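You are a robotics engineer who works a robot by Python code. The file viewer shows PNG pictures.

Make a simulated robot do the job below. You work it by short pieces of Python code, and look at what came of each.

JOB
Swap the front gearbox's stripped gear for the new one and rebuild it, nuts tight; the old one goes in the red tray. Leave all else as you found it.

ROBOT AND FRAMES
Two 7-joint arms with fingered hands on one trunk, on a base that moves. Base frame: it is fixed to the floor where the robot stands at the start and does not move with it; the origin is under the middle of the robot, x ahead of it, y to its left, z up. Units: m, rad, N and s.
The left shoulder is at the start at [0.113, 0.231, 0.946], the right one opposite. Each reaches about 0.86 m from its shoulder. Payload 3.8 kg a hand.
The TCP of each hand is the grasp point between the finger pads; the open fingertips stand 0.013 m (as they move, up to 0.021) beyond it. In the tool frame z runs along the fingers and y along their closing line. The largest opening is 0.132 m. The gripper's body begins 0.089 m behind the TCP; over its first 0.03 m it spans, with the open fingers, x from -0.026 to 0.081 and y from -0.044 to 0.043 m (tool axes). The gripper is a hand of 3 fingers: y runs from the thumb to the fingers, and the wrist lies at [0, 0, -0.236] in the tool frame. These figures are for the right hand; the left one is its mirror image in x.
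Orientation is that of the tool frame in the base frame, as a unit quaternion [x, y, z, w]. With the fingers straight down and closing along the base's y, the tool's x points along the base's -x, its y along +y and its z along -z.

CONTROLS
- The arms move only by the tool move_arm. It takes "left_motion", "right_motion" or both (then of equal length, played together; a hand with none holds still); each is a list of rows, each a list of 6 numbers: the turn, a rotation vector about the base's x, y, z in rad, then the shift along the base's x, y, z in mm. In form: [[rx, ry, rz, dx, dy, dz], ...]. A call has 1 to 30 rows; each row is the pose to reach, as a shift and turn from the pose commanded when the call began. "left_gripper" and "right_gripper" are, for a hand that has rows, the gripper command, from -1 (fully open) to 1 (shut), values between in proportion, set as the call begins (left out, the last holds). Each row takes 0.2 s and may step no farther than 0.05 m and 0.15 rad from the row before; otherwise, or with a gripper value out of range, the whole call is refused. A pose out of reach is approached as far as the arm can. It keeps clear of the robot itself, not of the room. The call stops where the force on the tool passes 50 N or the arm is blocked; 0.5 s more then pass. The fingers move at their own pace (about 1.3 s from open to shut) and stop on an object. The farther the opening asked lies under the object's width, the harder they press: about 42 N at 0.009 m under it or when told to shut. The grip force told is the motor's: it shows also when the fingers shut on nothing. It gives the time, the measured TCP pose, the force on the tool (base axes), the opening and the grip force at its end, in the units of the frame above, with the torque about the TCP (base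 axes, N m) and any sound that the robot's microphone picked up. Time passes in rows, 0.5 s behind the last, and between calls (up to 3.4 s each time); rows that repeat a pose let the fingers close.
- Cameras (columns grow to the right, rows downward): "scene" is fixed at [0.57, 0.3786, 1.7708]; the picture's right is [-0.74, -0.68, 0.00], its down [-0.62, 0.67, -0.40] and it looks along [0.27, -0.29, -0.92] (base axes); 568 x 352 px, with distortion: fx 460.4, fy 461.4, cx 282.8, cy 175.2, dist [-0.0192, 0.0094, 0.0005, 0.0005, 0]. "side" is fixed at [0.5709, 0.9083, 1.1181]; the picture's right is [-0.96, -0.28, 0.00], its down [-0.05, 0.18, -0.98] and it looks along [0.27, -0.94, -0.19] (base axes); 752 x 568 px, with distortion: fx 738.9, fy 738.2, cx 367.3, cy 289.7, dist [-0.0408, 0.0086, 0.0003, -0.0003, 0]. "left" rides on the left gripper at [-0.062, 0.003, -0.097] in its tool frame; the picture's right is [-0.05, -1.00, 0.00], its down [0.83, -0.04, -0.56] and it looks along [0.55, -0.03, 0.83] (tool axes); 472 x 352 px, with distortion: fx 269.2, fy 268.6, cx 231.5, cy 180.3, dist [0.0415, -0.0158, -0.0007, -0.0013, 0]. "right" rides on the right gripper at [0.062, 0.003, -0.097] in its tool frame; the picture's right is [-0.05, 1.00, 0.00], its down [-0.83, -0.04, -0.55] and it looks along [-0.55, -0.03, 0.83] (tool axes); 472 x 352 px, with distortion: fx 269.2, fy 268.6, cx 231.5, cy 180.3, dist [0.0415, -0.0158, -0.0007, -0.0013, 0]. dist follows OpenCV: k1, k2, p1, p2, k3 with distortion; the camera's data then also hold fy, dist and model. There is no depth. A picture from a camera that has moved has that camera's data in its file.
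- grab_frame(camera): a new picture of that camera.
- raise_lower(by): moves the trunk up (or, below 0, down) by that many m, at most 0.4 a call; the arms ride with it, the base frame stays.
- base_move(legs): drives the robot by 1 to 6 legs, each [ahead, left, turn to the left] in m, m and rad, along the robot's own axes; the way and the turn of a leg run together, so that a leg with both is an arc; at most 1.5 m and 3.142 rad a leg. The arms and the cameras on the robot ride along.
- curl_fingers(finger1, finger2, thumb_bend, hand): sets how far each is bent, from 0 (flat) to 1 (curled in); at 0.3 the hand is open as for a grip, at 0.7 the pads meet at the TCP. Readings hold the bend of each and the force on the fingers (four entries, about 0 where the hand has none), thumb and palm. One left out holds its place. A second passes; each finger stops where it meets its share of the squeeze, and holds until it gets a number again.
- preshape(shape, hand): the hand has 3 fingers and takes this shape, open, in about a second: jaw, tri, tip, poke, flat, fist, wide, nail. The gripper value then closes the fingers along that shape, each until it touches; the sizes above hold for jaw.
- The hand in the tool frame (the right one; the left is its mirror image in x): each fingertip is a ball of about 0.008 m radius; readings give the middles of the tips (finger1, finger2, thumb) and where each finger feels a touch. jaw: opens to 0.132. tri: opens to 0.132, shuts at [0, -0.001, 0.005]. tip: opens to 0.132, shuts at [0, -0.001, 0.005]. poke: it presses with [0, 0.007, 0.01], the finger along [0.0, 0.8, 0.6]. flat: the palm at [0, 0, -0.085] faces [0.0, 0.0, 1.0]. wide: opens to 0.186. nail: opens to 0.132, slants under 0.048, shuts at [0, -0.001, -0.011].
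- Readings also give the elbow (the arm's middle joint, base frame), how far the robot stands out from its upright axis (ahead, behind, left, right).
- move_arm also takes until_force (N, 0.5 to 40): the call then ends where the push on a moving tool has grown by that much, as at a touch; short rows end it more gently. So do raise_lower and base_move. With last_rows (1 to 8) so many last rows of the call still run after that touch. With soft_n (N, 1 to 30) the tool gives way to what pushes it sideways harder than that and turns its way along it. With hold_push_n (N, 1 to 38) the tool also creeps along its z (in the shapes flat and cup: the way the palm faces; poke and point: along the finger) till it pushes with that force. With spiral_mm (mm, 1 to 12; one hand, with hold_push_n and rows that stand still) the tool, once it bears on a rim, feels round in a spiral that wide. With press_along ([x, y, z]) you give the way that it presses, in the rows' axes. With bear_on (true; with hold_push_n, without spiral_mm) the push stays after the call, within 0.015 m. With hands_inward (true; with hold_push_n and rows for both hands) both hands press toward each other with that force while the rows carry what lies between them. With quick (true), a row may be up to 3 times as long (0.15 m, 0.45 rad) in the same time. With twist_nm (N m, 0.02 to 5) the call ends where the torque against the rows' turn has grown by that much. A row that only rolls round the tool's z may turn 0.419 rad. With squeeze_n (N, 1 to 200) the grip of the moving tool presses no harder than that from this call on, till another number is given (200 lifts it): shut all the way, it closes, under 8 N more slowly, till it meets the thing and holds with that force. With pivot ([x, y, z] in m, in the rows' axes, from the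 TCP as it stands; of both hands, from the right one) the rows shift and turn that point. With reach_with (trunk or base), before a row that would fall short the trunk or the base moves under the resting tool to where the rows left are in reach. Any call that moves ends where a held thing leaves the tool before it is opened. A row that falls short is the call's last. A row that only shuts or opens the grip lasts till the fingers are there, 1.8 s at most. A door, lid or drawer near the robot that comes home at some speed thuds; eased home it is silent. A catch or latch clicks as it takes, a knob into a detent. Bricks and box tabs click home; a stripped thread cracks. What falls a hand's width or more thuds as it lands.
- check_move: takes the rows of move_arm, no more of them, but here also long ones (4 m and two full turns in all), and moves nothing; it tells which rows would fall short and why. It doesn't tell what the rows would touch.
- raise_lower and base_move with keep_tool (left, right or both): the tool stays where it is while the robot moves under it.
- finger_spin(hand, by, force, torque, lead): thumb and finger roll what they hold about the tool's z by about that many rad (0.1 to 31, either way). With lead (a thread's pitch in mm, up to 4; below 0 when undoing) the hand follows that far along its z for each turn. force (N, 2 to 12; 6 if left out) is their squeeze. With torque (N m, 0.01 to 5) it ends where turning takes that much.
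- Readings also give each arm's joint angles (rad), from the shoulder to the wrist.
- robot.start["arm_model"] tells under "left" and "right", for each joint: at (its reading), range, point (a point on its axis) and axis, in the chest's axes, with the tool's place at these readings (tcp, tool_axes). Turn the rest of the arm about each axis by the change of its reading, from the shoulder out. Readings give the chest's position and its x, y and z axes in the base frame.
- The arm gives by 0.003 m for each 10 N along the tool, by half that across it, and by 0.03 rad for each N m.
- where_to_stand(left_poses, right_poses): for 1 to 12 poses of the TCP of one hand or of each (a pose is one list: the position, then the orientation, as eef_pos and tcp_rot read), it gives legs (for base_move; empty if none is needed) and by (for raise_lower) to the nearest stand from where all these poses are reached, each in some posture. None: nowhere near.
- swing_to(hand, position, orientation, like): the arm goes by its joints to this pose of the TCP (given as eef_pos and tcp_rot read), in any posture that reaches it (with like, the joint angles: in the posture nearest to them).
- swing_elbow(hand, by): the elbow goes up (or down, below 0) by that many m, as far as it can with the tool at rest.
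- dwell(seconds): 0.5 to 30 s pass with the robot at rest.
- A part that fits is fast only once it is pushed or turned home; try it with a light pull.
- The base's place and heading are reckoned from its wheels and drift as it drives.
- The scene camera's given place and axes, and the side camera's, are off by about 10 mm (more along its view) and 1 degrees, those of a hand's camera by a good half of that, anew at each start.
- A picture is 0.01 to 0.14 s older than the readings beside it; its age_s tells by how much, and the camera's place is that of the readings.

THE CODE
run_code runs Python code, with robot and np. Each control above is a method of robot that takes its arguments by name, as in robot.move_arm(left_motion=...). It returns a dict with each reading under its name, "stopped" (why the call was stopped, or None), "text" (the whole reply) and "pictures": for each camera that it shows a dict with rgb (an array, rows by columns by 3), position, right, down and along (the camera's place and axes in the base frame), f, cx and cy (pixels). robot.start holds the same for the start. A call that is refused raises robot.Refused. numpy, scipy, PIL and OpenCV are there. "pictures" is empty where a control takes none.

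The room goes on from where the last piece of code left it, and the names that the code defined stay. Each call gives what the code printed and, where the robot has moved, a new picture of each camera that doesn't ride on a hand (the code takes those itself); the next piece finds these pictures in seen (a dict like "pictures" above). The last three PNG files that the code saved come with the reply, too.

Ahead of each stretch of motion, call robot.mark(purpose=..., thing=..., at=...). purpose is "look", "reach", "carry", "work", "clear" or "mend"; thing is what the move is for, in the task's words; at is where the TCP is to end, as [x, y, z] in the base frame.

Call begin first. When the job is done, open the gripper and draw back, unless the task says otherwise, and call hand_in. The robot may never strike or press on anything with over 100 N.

Request:
begin()

```text
The code runs in /workdir/runs/start0.
time: 0.0
left_eef_pos: [0.4119, 0.1529, 1.0313]
left_tcp_rot: [0.0, 1.0, 0.0, 0.0]
left_wrist_force: [-0.4, 0.0, -0.5]
left_moment: [0.02, 0.0, -0.01]
left_opening: 0.132
left_gripper_force: 0.1
left_shape: jaw
left_bend: [0.3, 0.3, 0.3]
left_finger forces: [0.1, 0.0, 0.0, 0.0, 0.1, 0.1]
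left_fingertips: [[-0.012, 0.0731, 0.005], [0.0116, 0.0737, 0.0047], [0.0008, -0.0742, 0.0036]]
left_joint angles: [2.806, 1.229, -1.26, 1.738, -0.869, 2.011, -0.257]
left_elbow: [0.323, 0.4004, 1.1247]
right_eef_pos: [0.4039, -0.1711, 1.0101]
right_tcp_rot: [0.001, 1.0, 0.0, 0.0]
right_wrist_force: [0.2, -0.7, 0.1]
right_moment: [-0.01, 0.01, 0.0]
right_opening: 0.132
right_gripper_force: 0.1
right_shape: jaw
right_bend: [0.3, 0.3, 0.3]
right_finger forces: [0.0, 0.0, 0.1, 0.1, 0.1, 0.0]
right_fingertips: [[0.0125, 0.074, 0.0049], [-0.0123, 0.075, 0.0046], [-0.0006, -0.0746, 0.0036]]
right_joint angles: [2.709, 1.295, -1.169, 1.838, 2.257, -2.011, -0.227]
right_elbow: [0.3225, -0.4215, 1.1023]
trunk travel left (down, up): [-0.225, 0.257]
robot x, y, heading: [0.0023, 0.0024, 0.001]
stands out: [0.499, 0.301, 0.471, 0.491]
chest position: [0.0701, -0.0003, 0.9322]
chest axes: [[0.8015, 0.0, -0.598], [0.0, 1.0, 0.0], [0.598, 0.0, 0.8015]]
at 0 s; pictures: scene, side
```

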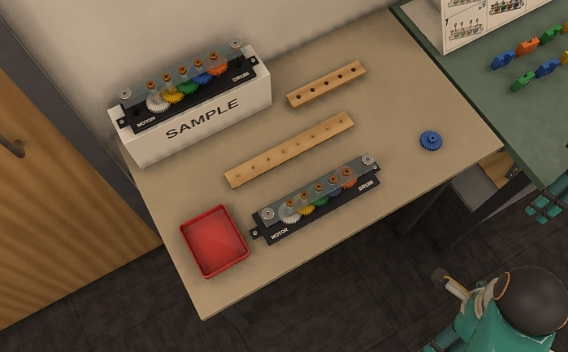

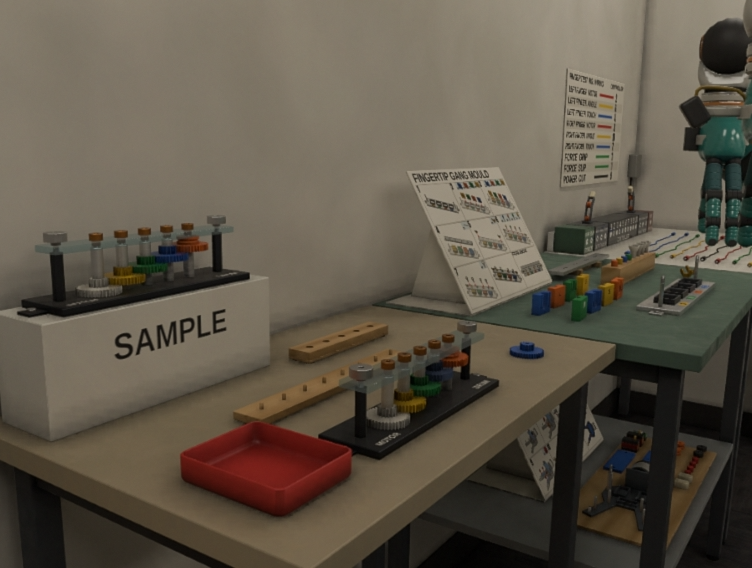

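```python
import cv2, os
from PIL import Image
print(robot.start.keys())
print(robot.start['text'] if 'text' in robot.start else '')
P=robot.start['pictures']
for k,v in P.items():
    print(k,{a:(b if a!='rgb' else b.shape) for a,b in v.items()})
def crop(p,box,s,name):
    im=p['rgb'][box[1]:box[3],box[0]:box[2]]
    im=cv2.resize(im,None,fx=s,fy=s,interpolation=cv2.INTER_CUBIC)
    Image.fromarray(im).save(name)
crop(P['scene'],(220,110,460,270),6,'a.png')
crop(P['side'],(300,300,560,470),6,'b.png')
crop(P['side'],(0,190,280,330),5,'c.png')
print(robot.start['arm_model'])
```

```text
dict_keys(['stopped', 'text', 'time', 'left_eef_pos', 'left_tcp_rot', 'left_wrist_force', 'left_moment', 'left_opening', 'left_gripper_force', 'left_shape', 'left_bend', 'left_finger forces', 'left_fingertips', 'left_joint angles', 'left_elbow', 'right_eef_pos', 'right_tcp_rot', 'right_wrist_force', 'right_moment', 'right_opening', 'right_gripper_force', 'right_shape', 'right_bend', 'right_finger forces', 'right_fingertips', 'right_joint angles', 'right_elbow', 'trunk travel left (down, up)', 'robot x, y, heading', 'stands out', 'chest position', 'chest axes', 'pictures', 'arm_model'])
time: 0.0
left_eef_pos: [0.4119, 0.1529, 1.0313]
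left_tcp_rot: [0.0, 1.0, 0.0, 0.0]
left_wrist_force: [-0.4, 0.0, -0.5]
left_moment: [0.02, 0.0, -0.01]
left_opening: 0.132
left_gripper_force: 0.1
left_shape: jaw
left_bend: [0.3, 0.3, 0.3]
left_finger forces: [0.1, 0.0, 0.0, 0.0, 0.1, 0.1]
left_fingertips: [[-0.012, 0.0731, 0.005], [0.0116, 0.0737, 0.0047], [0.0008, -0.0742, 0.0036]]
left_joint angles: [2.806, 1.229, -1.26, 1.738, -0.869, 2.011, -0.257]
left_elbow: [0.323, 0.4004, 1.1247]
right_eef_pos: [0.4039, -0.1711, 1.0101]
right_tcp_rot: [0.001, 1.0, 0.0, 0.0]
right_wrist_force: [0.2, -0.7, 0.1]
right_moment: [-0.01, 0.01, 0.0]
right_opening: 0.132
right_gripper_force: 0.1
right_shape: jaw
right_bend: [0.3, 0.3, 0.3]
right_finger forces: [0.0, 0.0, 0.1, 0.1, 0.1, 0.0]
right_fingertips: [[0.0125, 0.074, 0.0049], [-0.0123, 0.075, 0.0046], [-0.0006, -0.0746, 0.0036]]
right_joint angles: [2.709, 1.295, -1.169, 1.838, 2.257, -2.011, -0.227]
right_elbow: [0.3225, -0.4215, 1.1023]
trunk travel left (down, up): [-0.225, 0.257]
robot x, y, heading: [0.0023, 0.0024, 0.001]
stands out: [0.499, 0.301, 0.471, 0.491]
chest position: [0.0701, -0.0003, 0.9322]
chest axes: [[0.8015, 0.0, -0.598], [0.0, 1.0, 0.0], [0.598, 0.0, 0.8015]]
scene {'position': array([0.57  , 0.3786, 1.7708]), 'right': array([-0.7353, -0.6777,  0.    ]), 'down': array([-0.6211,  0.6739, -0.4003]), 'along': array([ 0.2713, -0.2943, -0.9164]), 'f': 460.4, 'cx': 282.8, 'cy': 175.2, 'fy': 461.4, 'dist': array([-0.0192,  0.0094,  0.0005,  0.0005,  0.    ]), 'model': 'radial', 'age_s': 0.093, 'rgb': (352, 568, 3)}
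right {'position': array([ 0.3426, -0.1684,  1.108 ]), 'right': array([ 5.220e-02,  9.986e-01, -1.000e-04]), 'down': array([ 0.8314, -0.0434,  0.5539]), 'along': array([ 0.5531, -0.029 , -0.8326]), 'f': 269.2, 'cx': 231.5, 'cy': 180.3, 'fy': 268.6, 'dist': array([ 0.0415, -0.0158, -0.0007, -0.0013,  0.    ]), 'model': 'radial', 'age_s': 0.02, 'rgb': (352, 472, 3)}
left {'position': array([0.4739, 0.1569, 1.1283]), 'right': array([ 0.0516, -0.9986,  0.001 ]), 'down': array([-0.8311, -0.0424,  0.5546]), 'along': array([-0.5538, -0.0294, -0.8321]), 'f': 269.2, 'cx': 231.5, 'cy': 180.3, 'fy': 268.6, 'dist': array([ 0.0415, -0.0158, -0.0007, -0.0013,  0.    ]), 'model': 'radial', 'age_s': 0.032, 'rgb': (352, 472, 3)}
side {'position': array([0.5709, 0.9083, 1.1181]), 'right': array([-0.9609, -0.277 ,  0.    ]), 'down': array([-0.0523,  0.1814, -0.982 ]), 'along': array([ 0.272 , -0.9436, -0.1888]), 'f': 738.9, 'cx': 367.3, 'cy': 289.7, 'fy': 738.2, 'dist': array([-0.0408,  0.0086,  0.0003, -0.0003,  0.    ]), 'model': 'radial', 'age_s': 0.097, 'rgb': (568, 752, 3)}
{'left': {'at': [2.80719, 1.22906, -1.2603, 1.73765, -0.86935, 2.00992, -0.25621], 'range': [[-1.15192, 2.96706], [-0.40143, 2.56563], [-2.56563, 2.56563], [0.03491, 2.51327], [-2.86234, 2.86234], [-2.00713, 2.00713], [-3.00197, 3.00197]], 'point': [[0.02, 0.1739, 0.0], [0.0267, 0.2312, 0.0379], [0.0457, 0.289, 0.113], [0.0889, 0.4008, 0.3066], [0.0877, 0.331, 0.3778], [0.0735, 0.1538, 0.4746], [0.1064, 0.1538, 0.4305]], 'axis': [[0.0, -0.9553, -0.2955], [-0.9446, -0.097, 0.3135], [-0.1964, -0.5982, -0.7769], [0.9798, -0.1507, -0.1317], [0.0704, 0.8754, -0.4782], [0.7754, 0.2536, 0.5784], [-0.5979, 0.0003, 0.8015]], 'slides': [False, False, False, False, False, False, False], 'tcp': [0.2148, 0.1538, 0.2851], 'tool_axes':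 [[-0.8015, -0.0002, -0.5979], [0.0, 1.0, -0.0003], [0.5979, -0.0003, -0.8015]]}, 'right': {'at': [2.7091, 1.29503, -1.17024, 1.83818, 2.25723, -2.00992, -0.22777], 'range': [[-1.15192, 2.96706], [-0.40143, 2.56563], [-2.56563, 2.56563], [0.03491, 2.51327], [-2.86234, 2.86234], [-2.00713, 2.00713], [-3.00197, 3.00197]], 'point': [[0.02, -0.1739, 0.0], [0.0286, -0.2314, 0.0372], [0.0506, -0.2948, 0.1068], [0.1012, -0.4209, 0.2894], [0.099, -0.3499, 0.3594], [0.0809, -0.1716, 0.4532], [0.1137, -0.1716, 0.4091]], 'axis': [[0.0, -0.9553, 0.2955], [0.9079, -0.1239, -0.4005], [0.2282, -0.6553, 0.7201], [-0.9731, -0.1765, 0.1478], [-0.0895, 0.8815, 0.4636], [0.7809, -0.2268, 0.5821], [0.5976, -0.0001, -0.8018]], 'slides': [False, False, False, False, False, False, False], 'tcp': [0.2221, -0.1716, 0.2637], 'tool_axes': [[-0.8018, 0.001, -0.5976], [0.0008, 1.0, 0.0006], [0.5976, -0.0001, -0.8018]]}}
at 0 s; pictures: a.png, b.png, c.png
```

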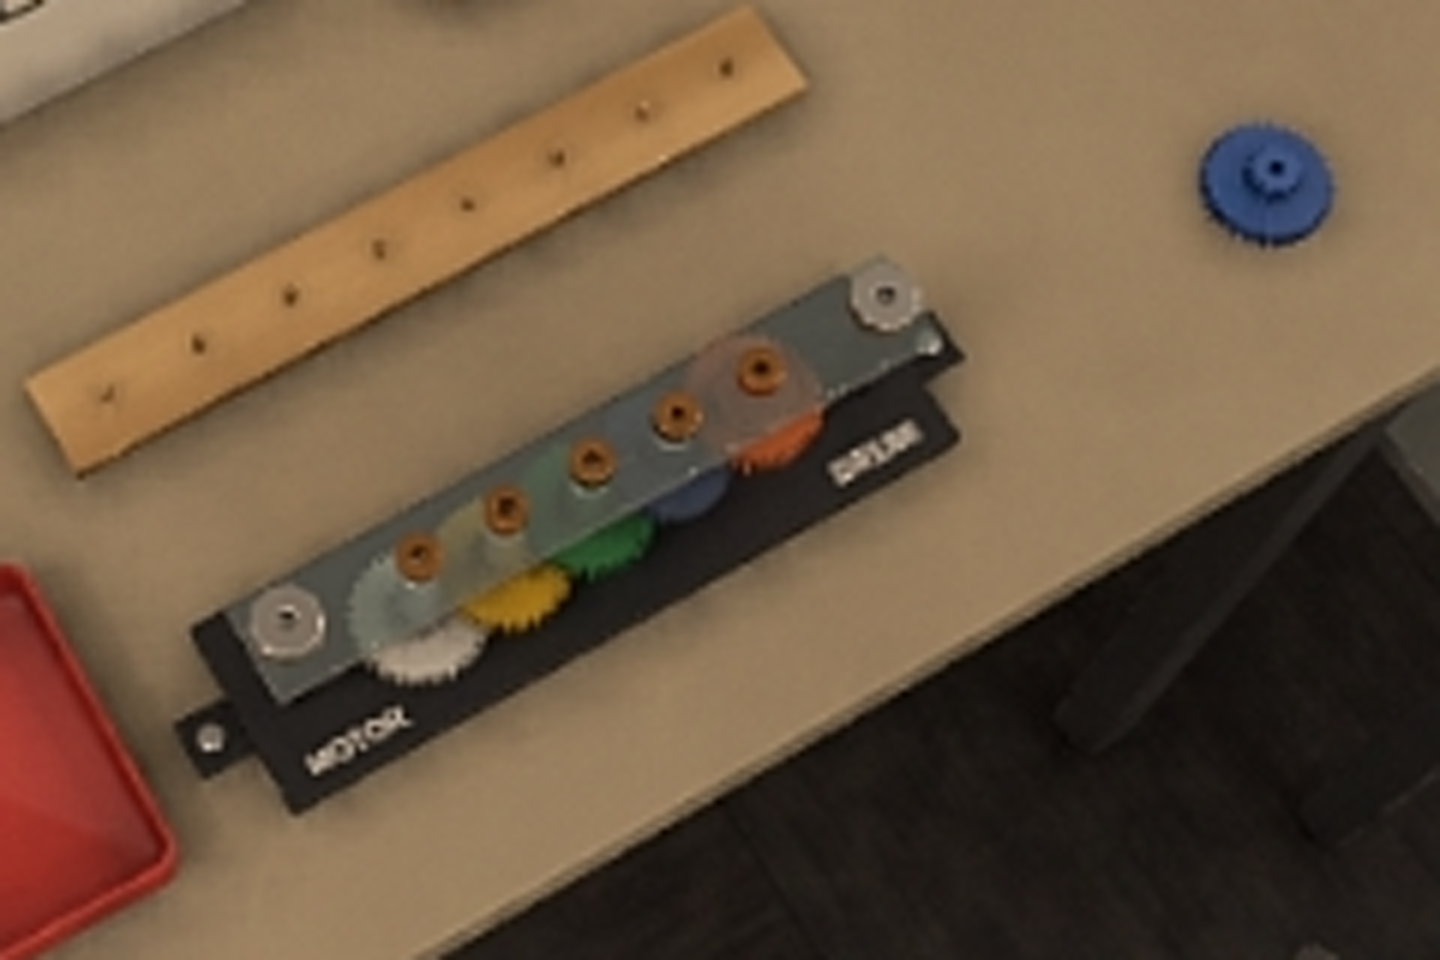

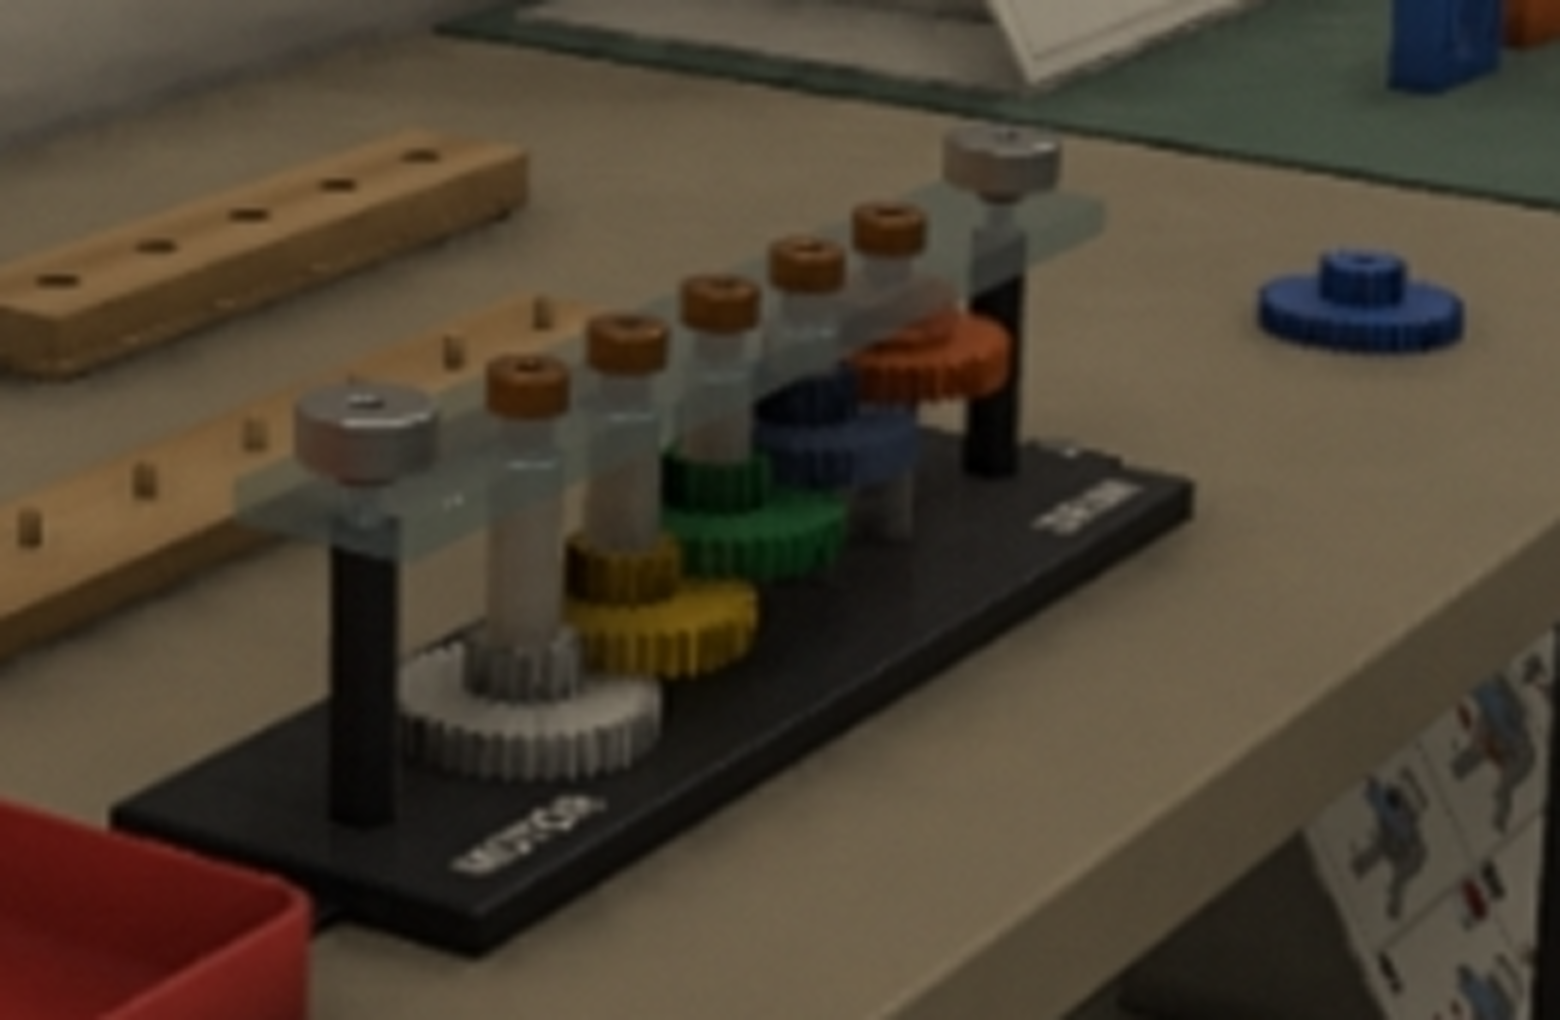

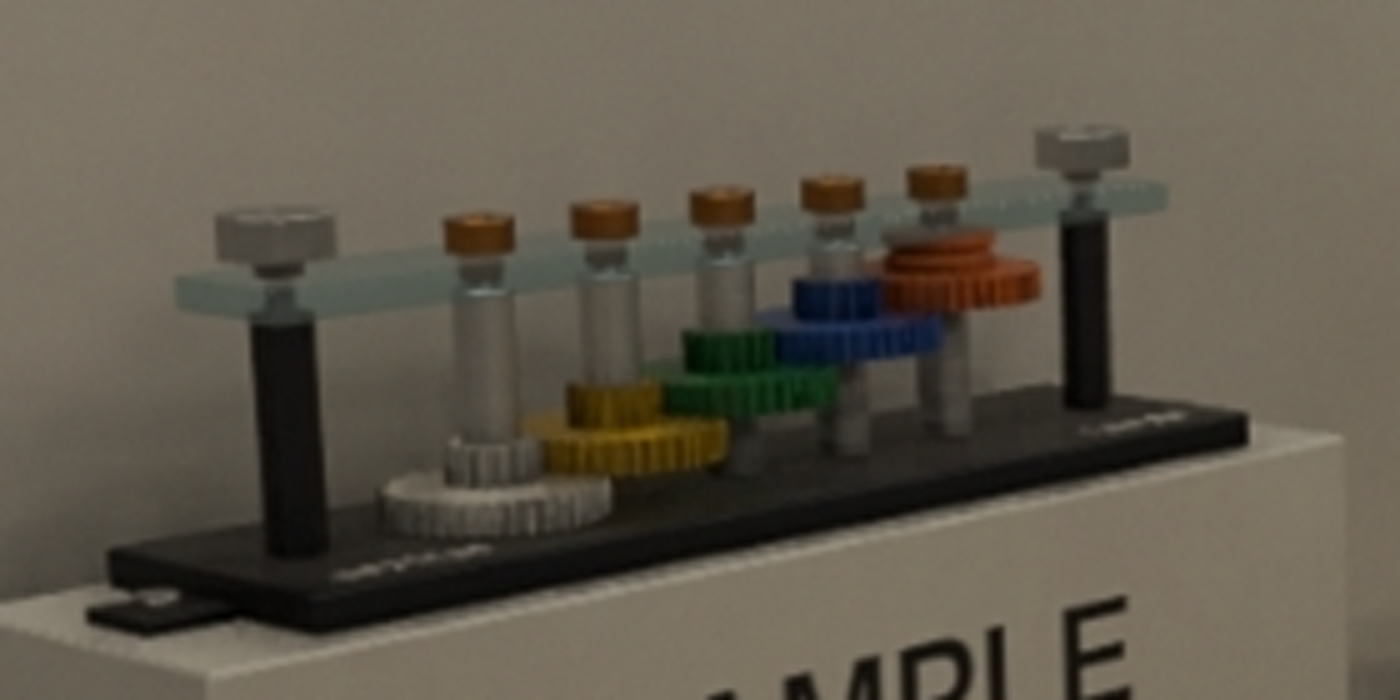

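```python
def avg(cam,n=8):
    fr=[robot.grab_frame(camera=cam) for _ in range(n)]
    ps=[f['pictures'][cam] for f in fr]
    p=dict(ps[-1]); p['rgb']=np.clip(np.mean([q['rgb'].astype(float) for q in ps],0)+.5,0,255).astype(np.uint8)
    p['f32']=np.mean([q['rgb'].astype(float) for q in ps],0)
    return p
r=robot.grab_frame(camera='scene'); print(r['text'])
S0=avg('scene',12); D0=avg('side',12)
def crop(p,box,s,name,gain=1.0,grid=0):
    im=p.get('f32',p['rgb']).astype(np.float32)[box[1]:box[3],box[0]:box[2]]
    im=cv2.resize(im,None,fx=s,fy=s,interpolation=cv2.INTER_CUBIC)
    im=np.clip(255*(np.clip(im,0,255)/255*gain)**0.9,0,255).astype(np.uint8)
    if grid:
        for u in range((box[0]//grid+1)*grid,box[2],grid):
            x=int((u-box[0]+.5)*s); cv2.line(im,(x,0),(x,10),(255,255,0),1); cv2.putText(im,str(u),(x-12,22),0,.4,(255,255,0),1)
        for v in range((box[1]//grid+1)*grid,box[3],grid):
            y=int((v-box[1]+.5)*s); cv2.line(im,(0,y),(10,y),(255,255,0),1); cv2.putText(im,str(v),(12,y+4),0,.4,(255,255,0),1)
    if name: Image.fromarray(im).save(name)
    return im
crop(S0,(80,0,568,352),3,'a.png',1.3,20)
crop(D0,(320,305,520,465),8,'b.png',1.6,10)
L0=robot.grab_frame(camera='left')['pictures']['left'];R0=robot.grab_frame(camera='right')['pictures']['right']
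Image.fromarray(np.hstack([L0['rgb'],R0['rgb']])).resize((1888,704)).save('c.png')
```

```text
taken
at 0 s; pictures: a.png, b.png, c.png
```

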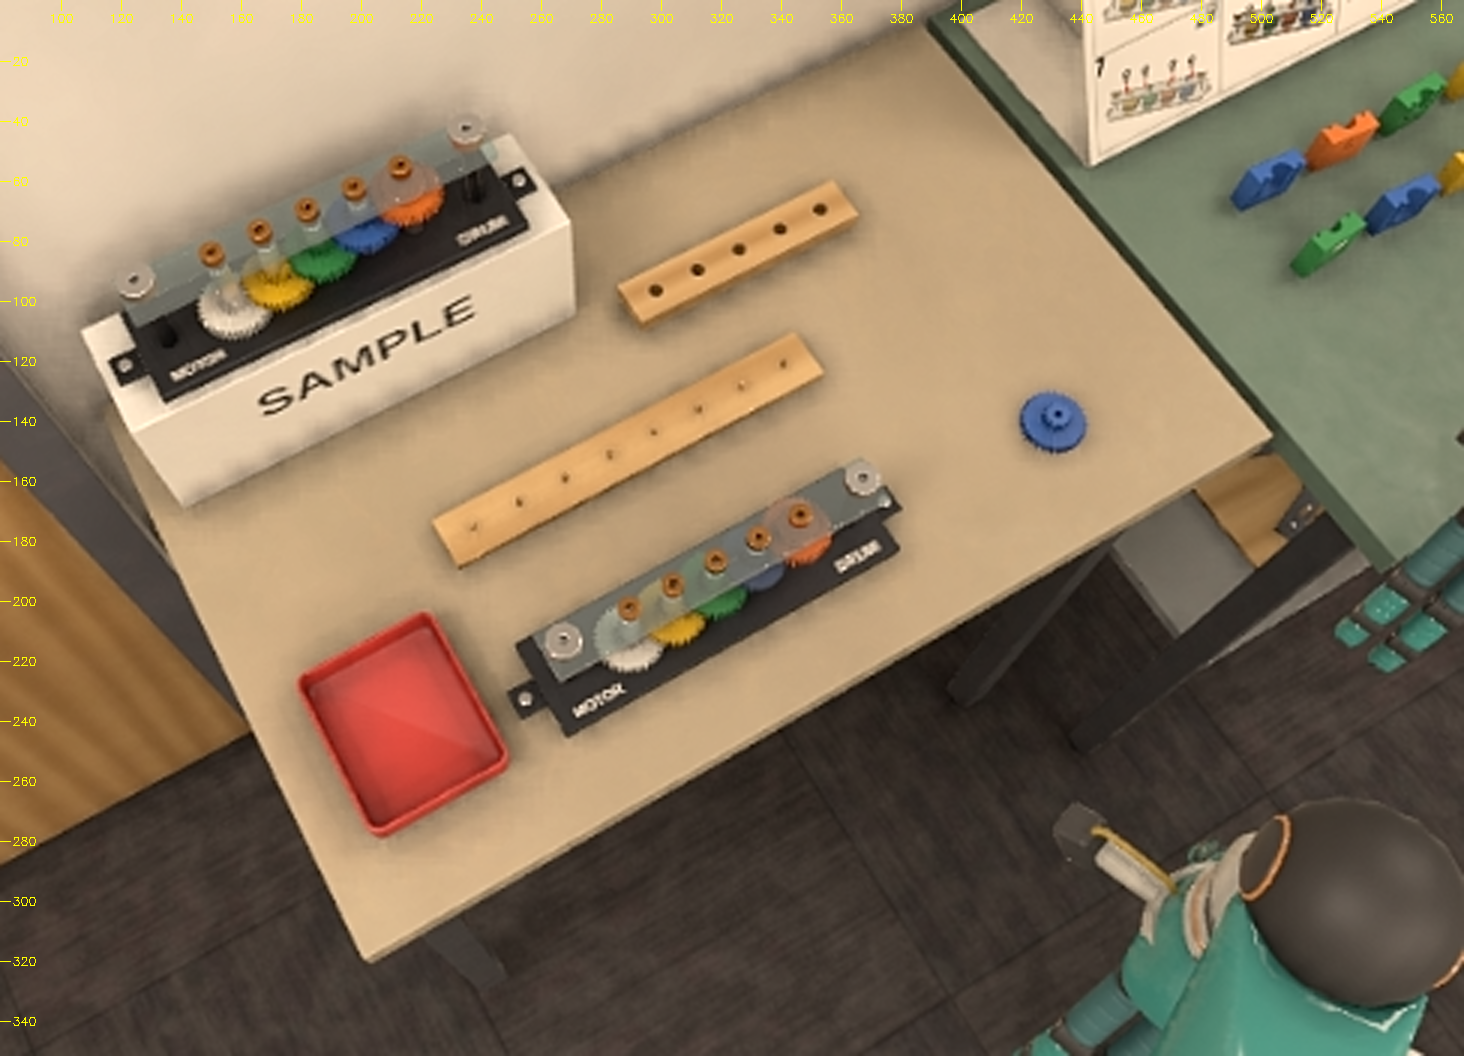

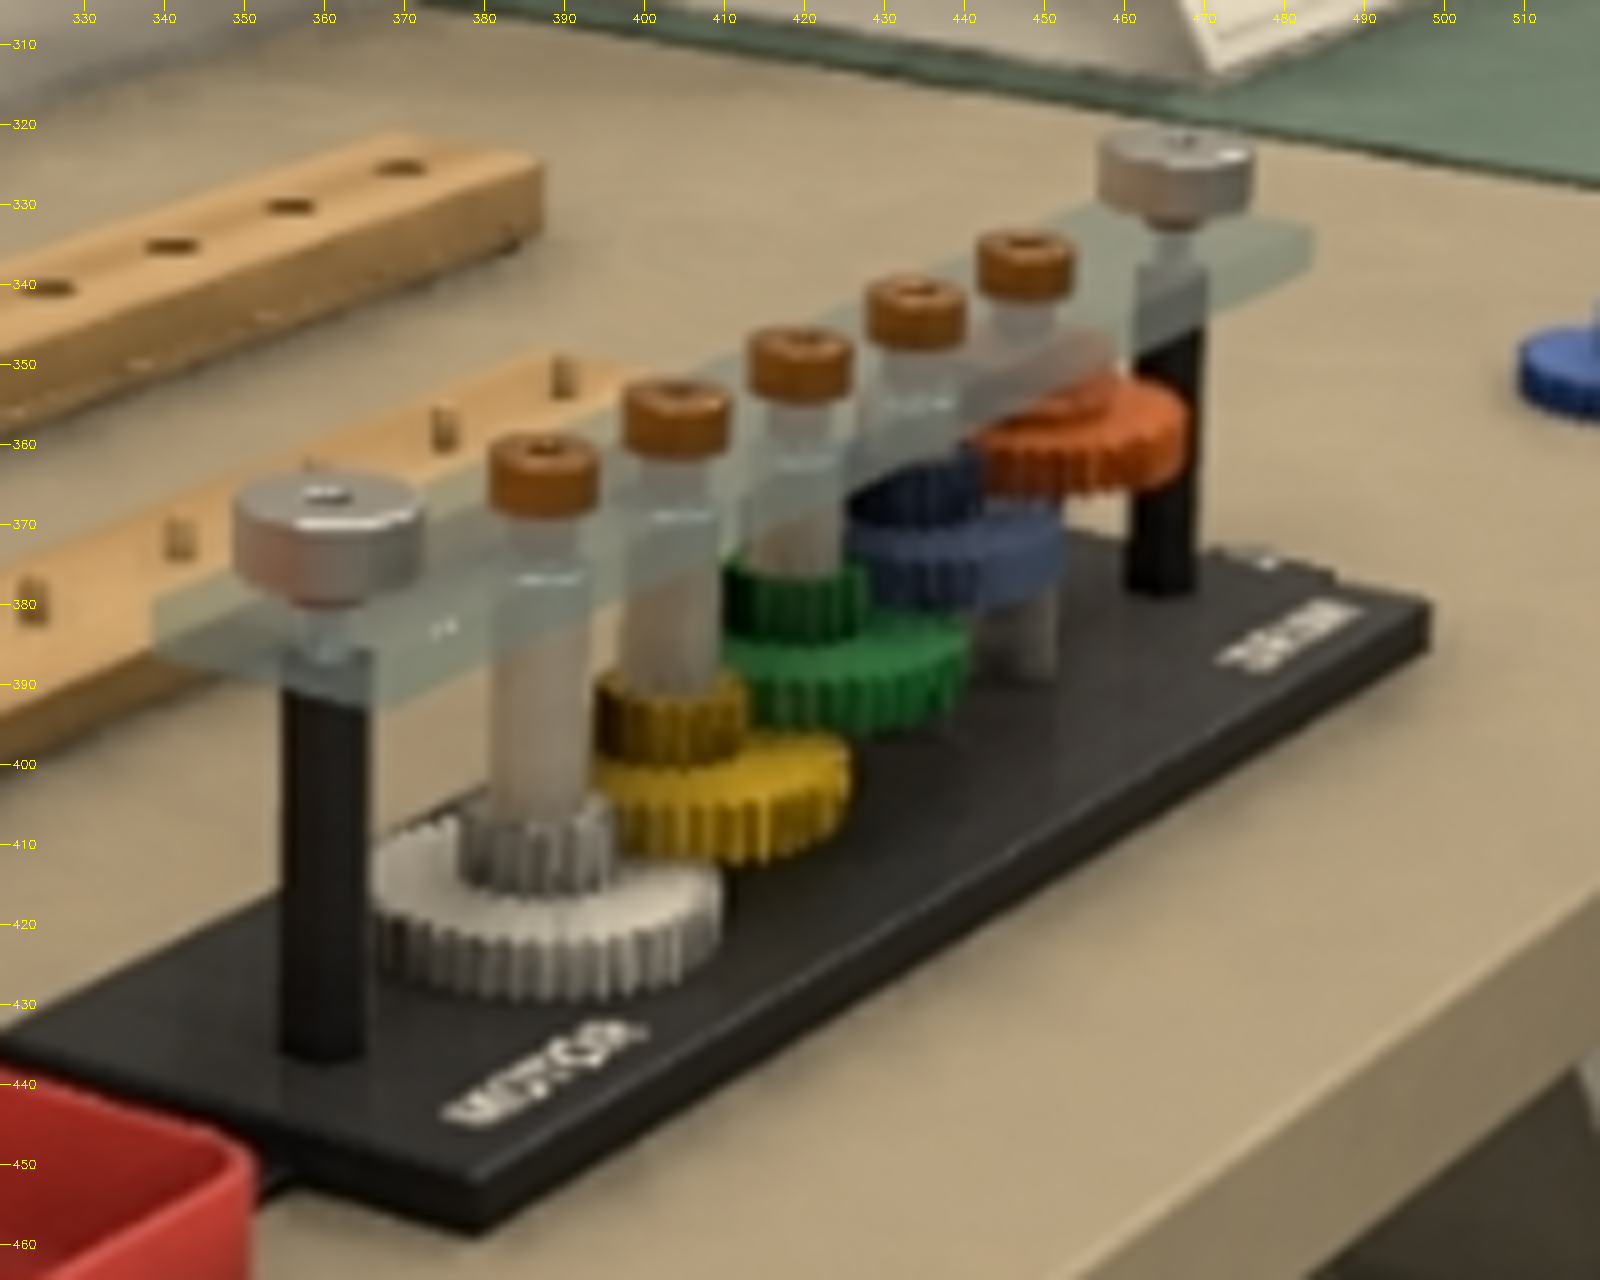

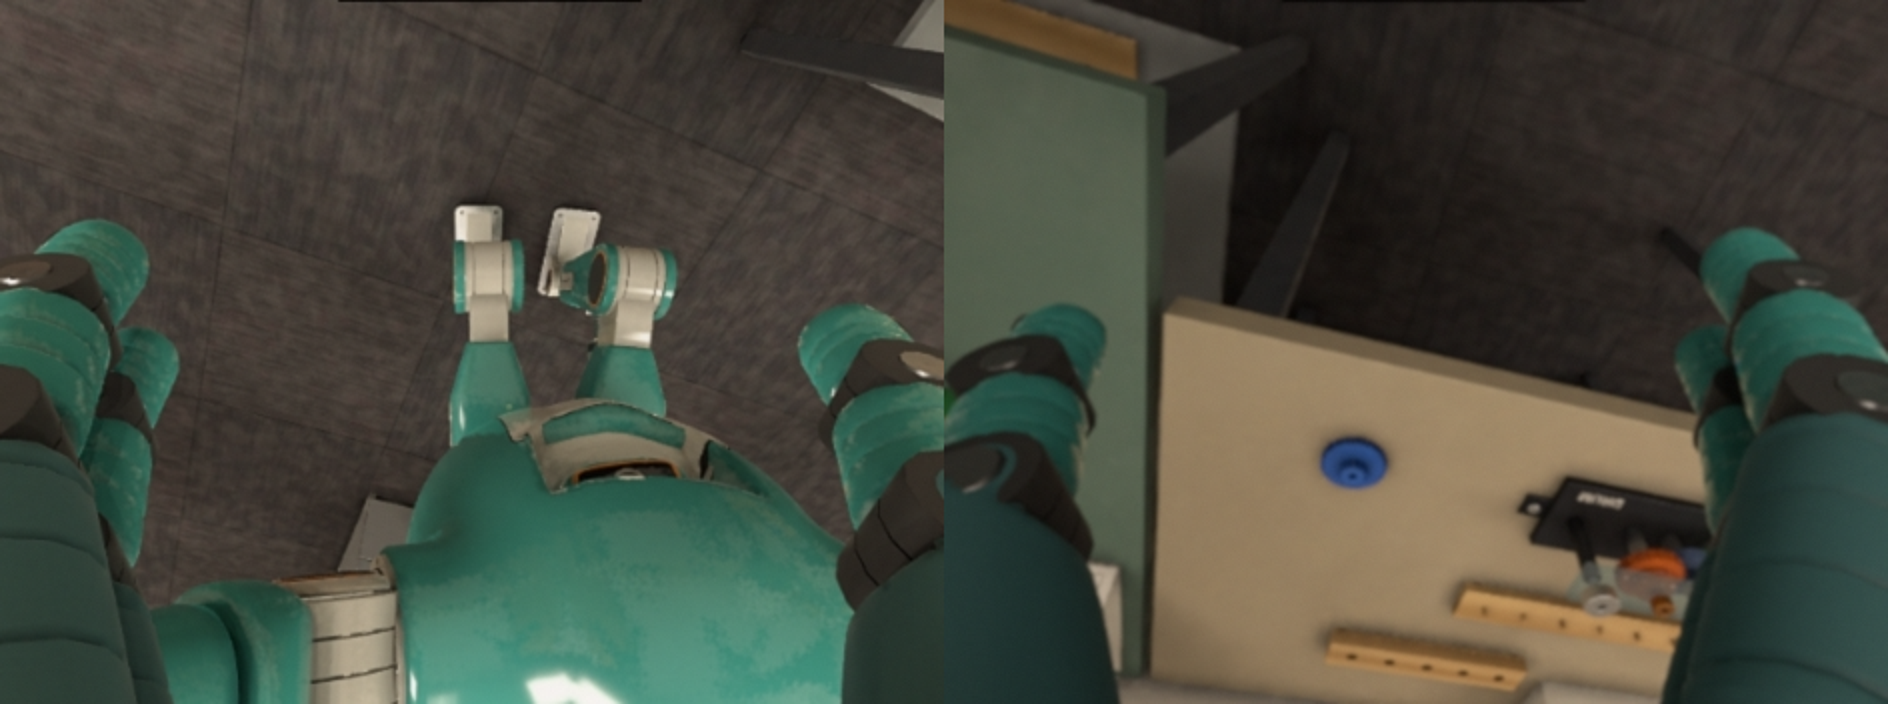

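```python
R0=avg('right',10)
crop(S0,(240,140,390,255),10,'a.png',1.5,10)
crop(R0,(170,200,400,352),7,'b.png',1.6,10)
crop(S0,(210,50,380,200),9,'c.png',1.3,10)
```

```text
at 0 s; pictures: a.png, b.png, c.png
```

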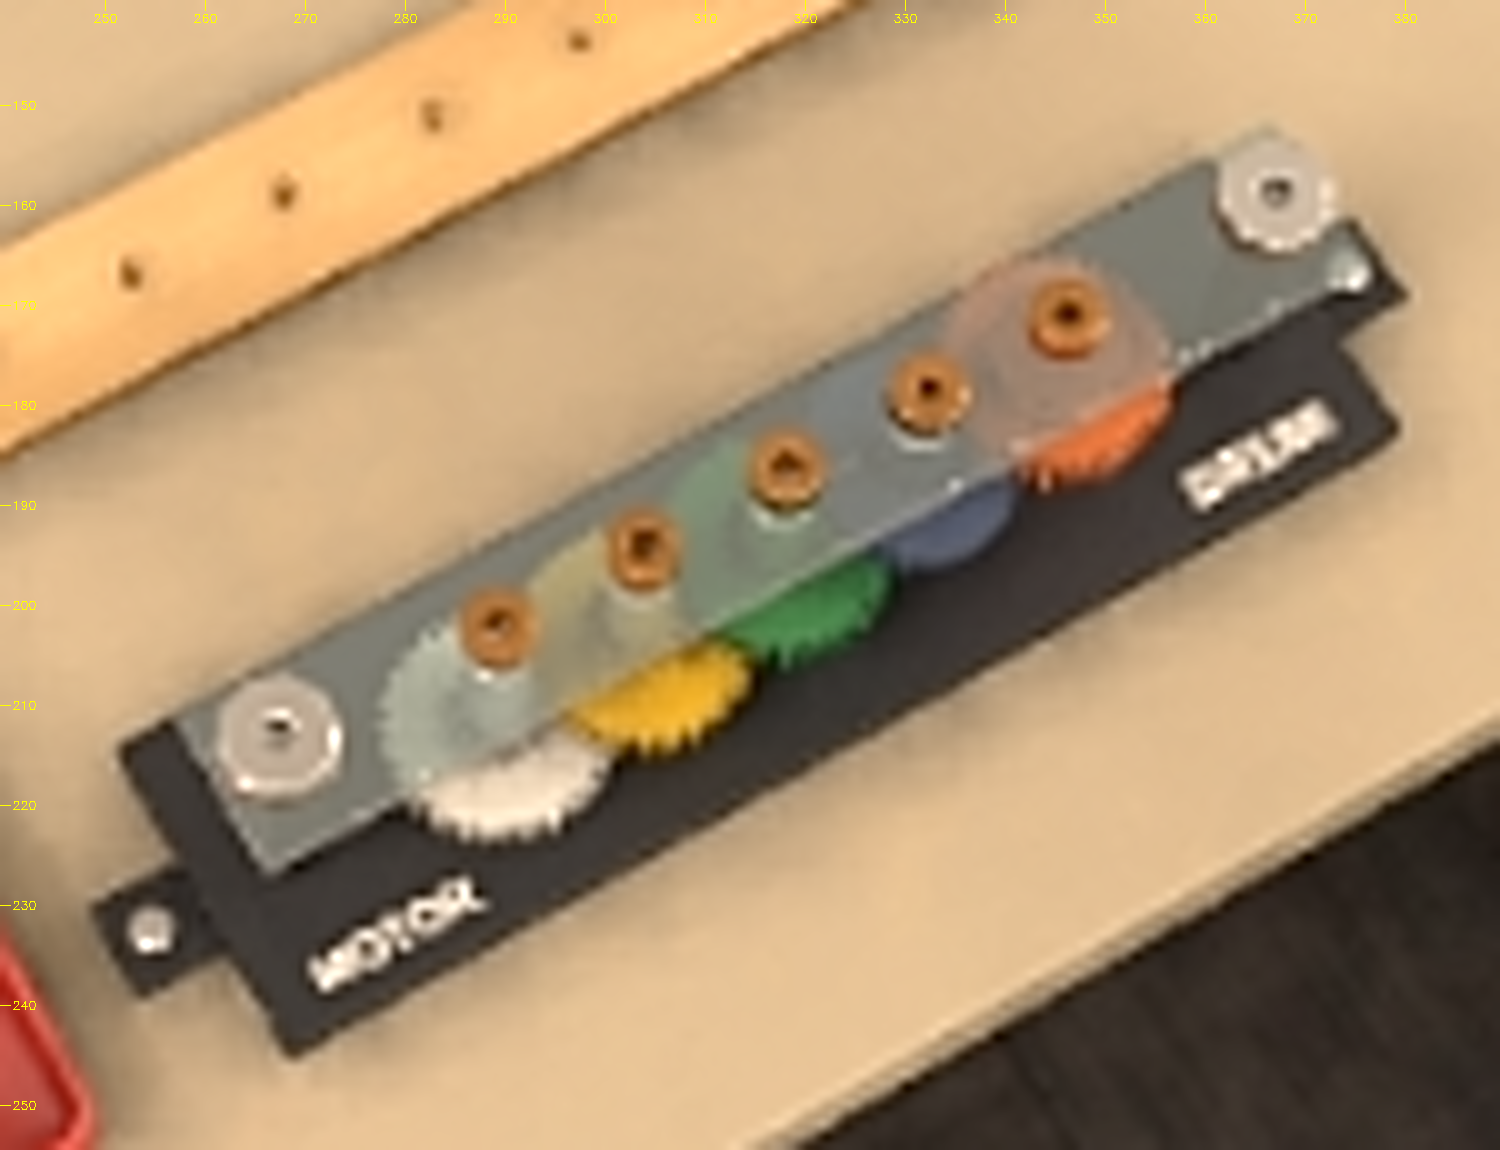

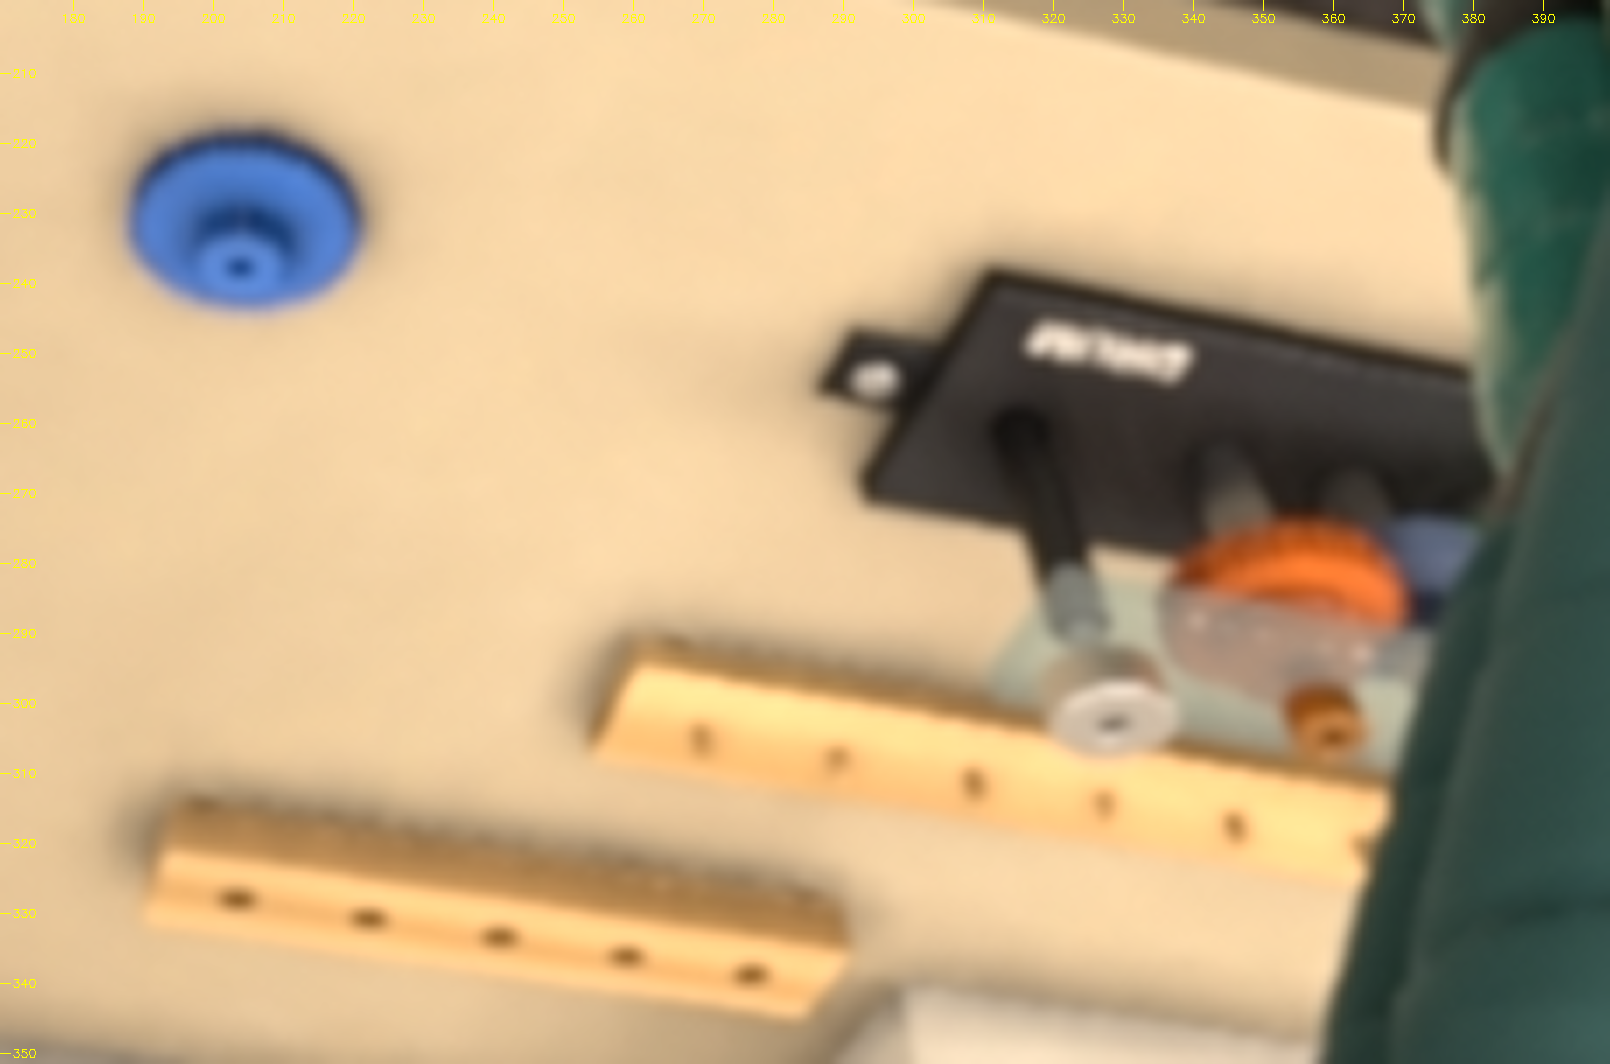

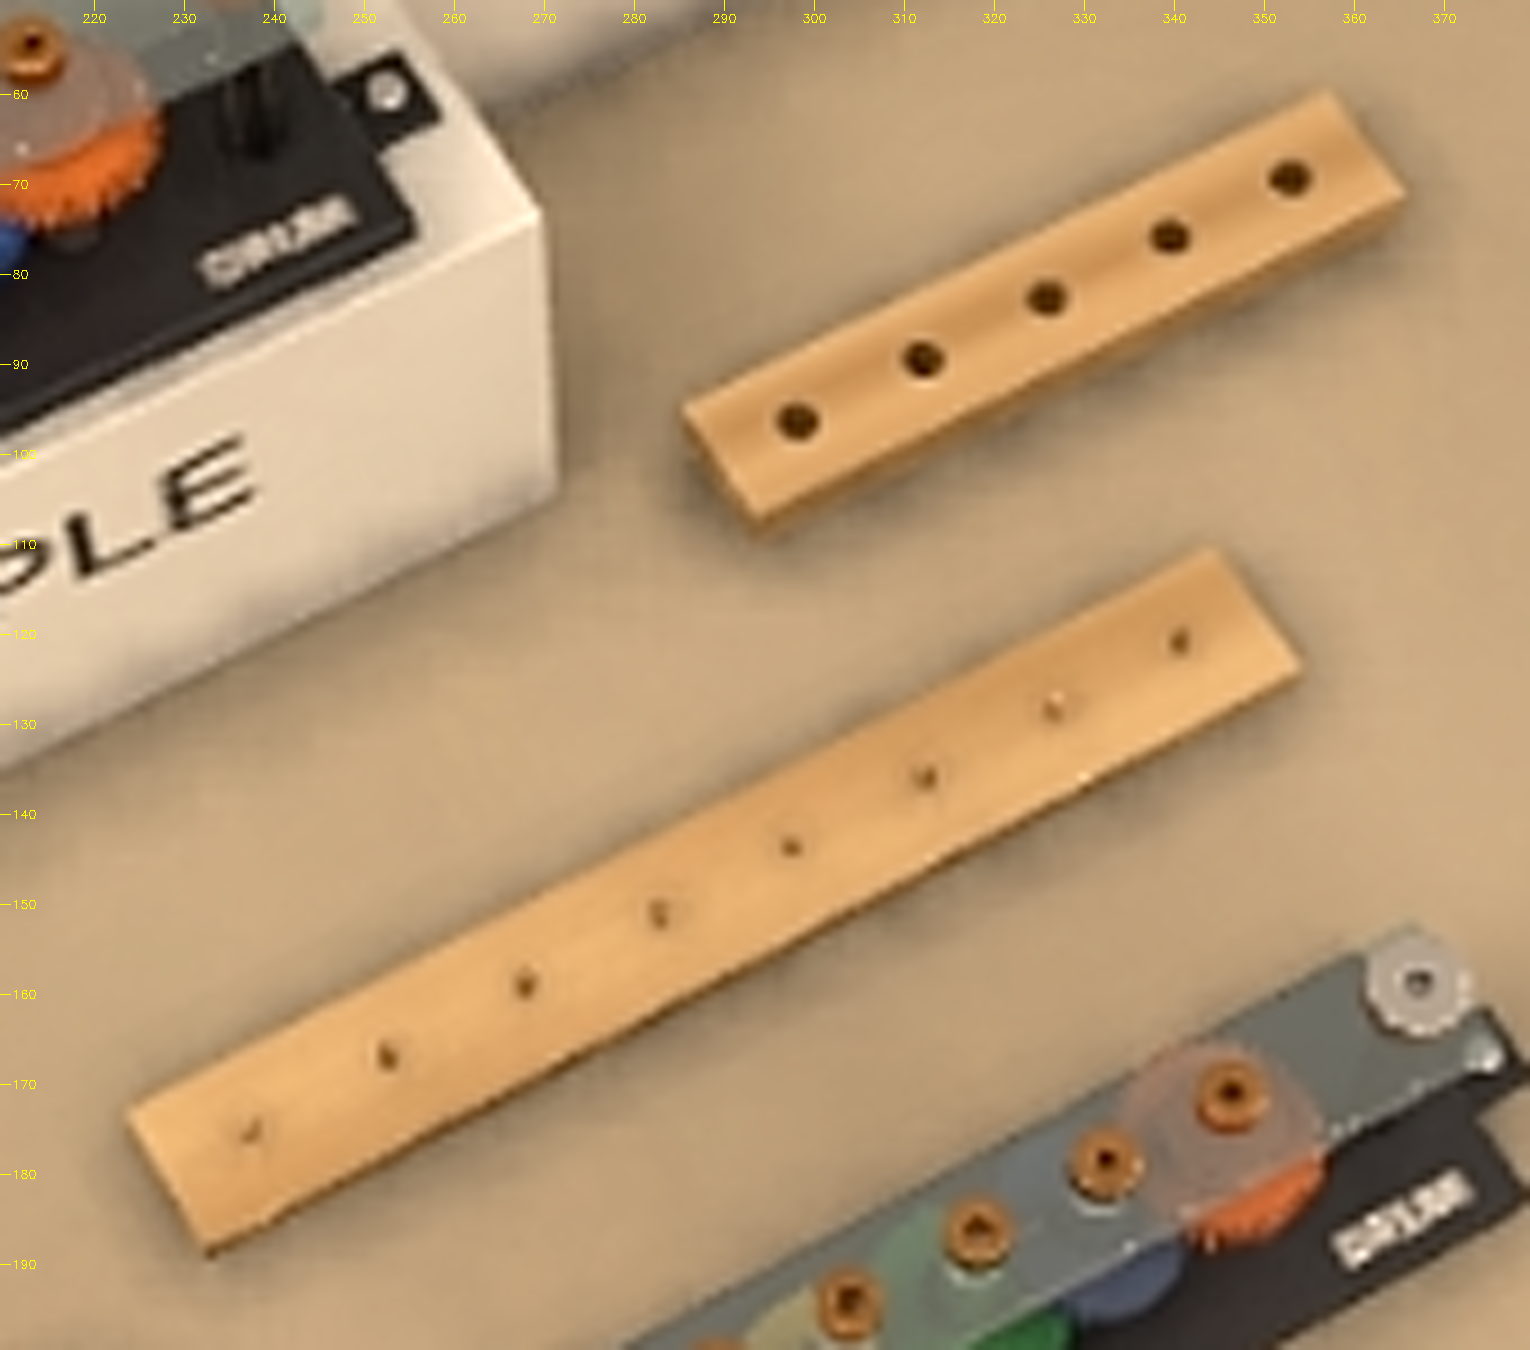

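```python
crop(D0,(170,310,400,520),6,'a.png',1.6,10)
crop(D0,(490,325,630,385),11,'b.png',1.6,10)
crop(D0,(15,205,260,325),7,'c.png',1.7,10)
```

```text
at 0 s; pictures: a.png, b.png, c.png
```

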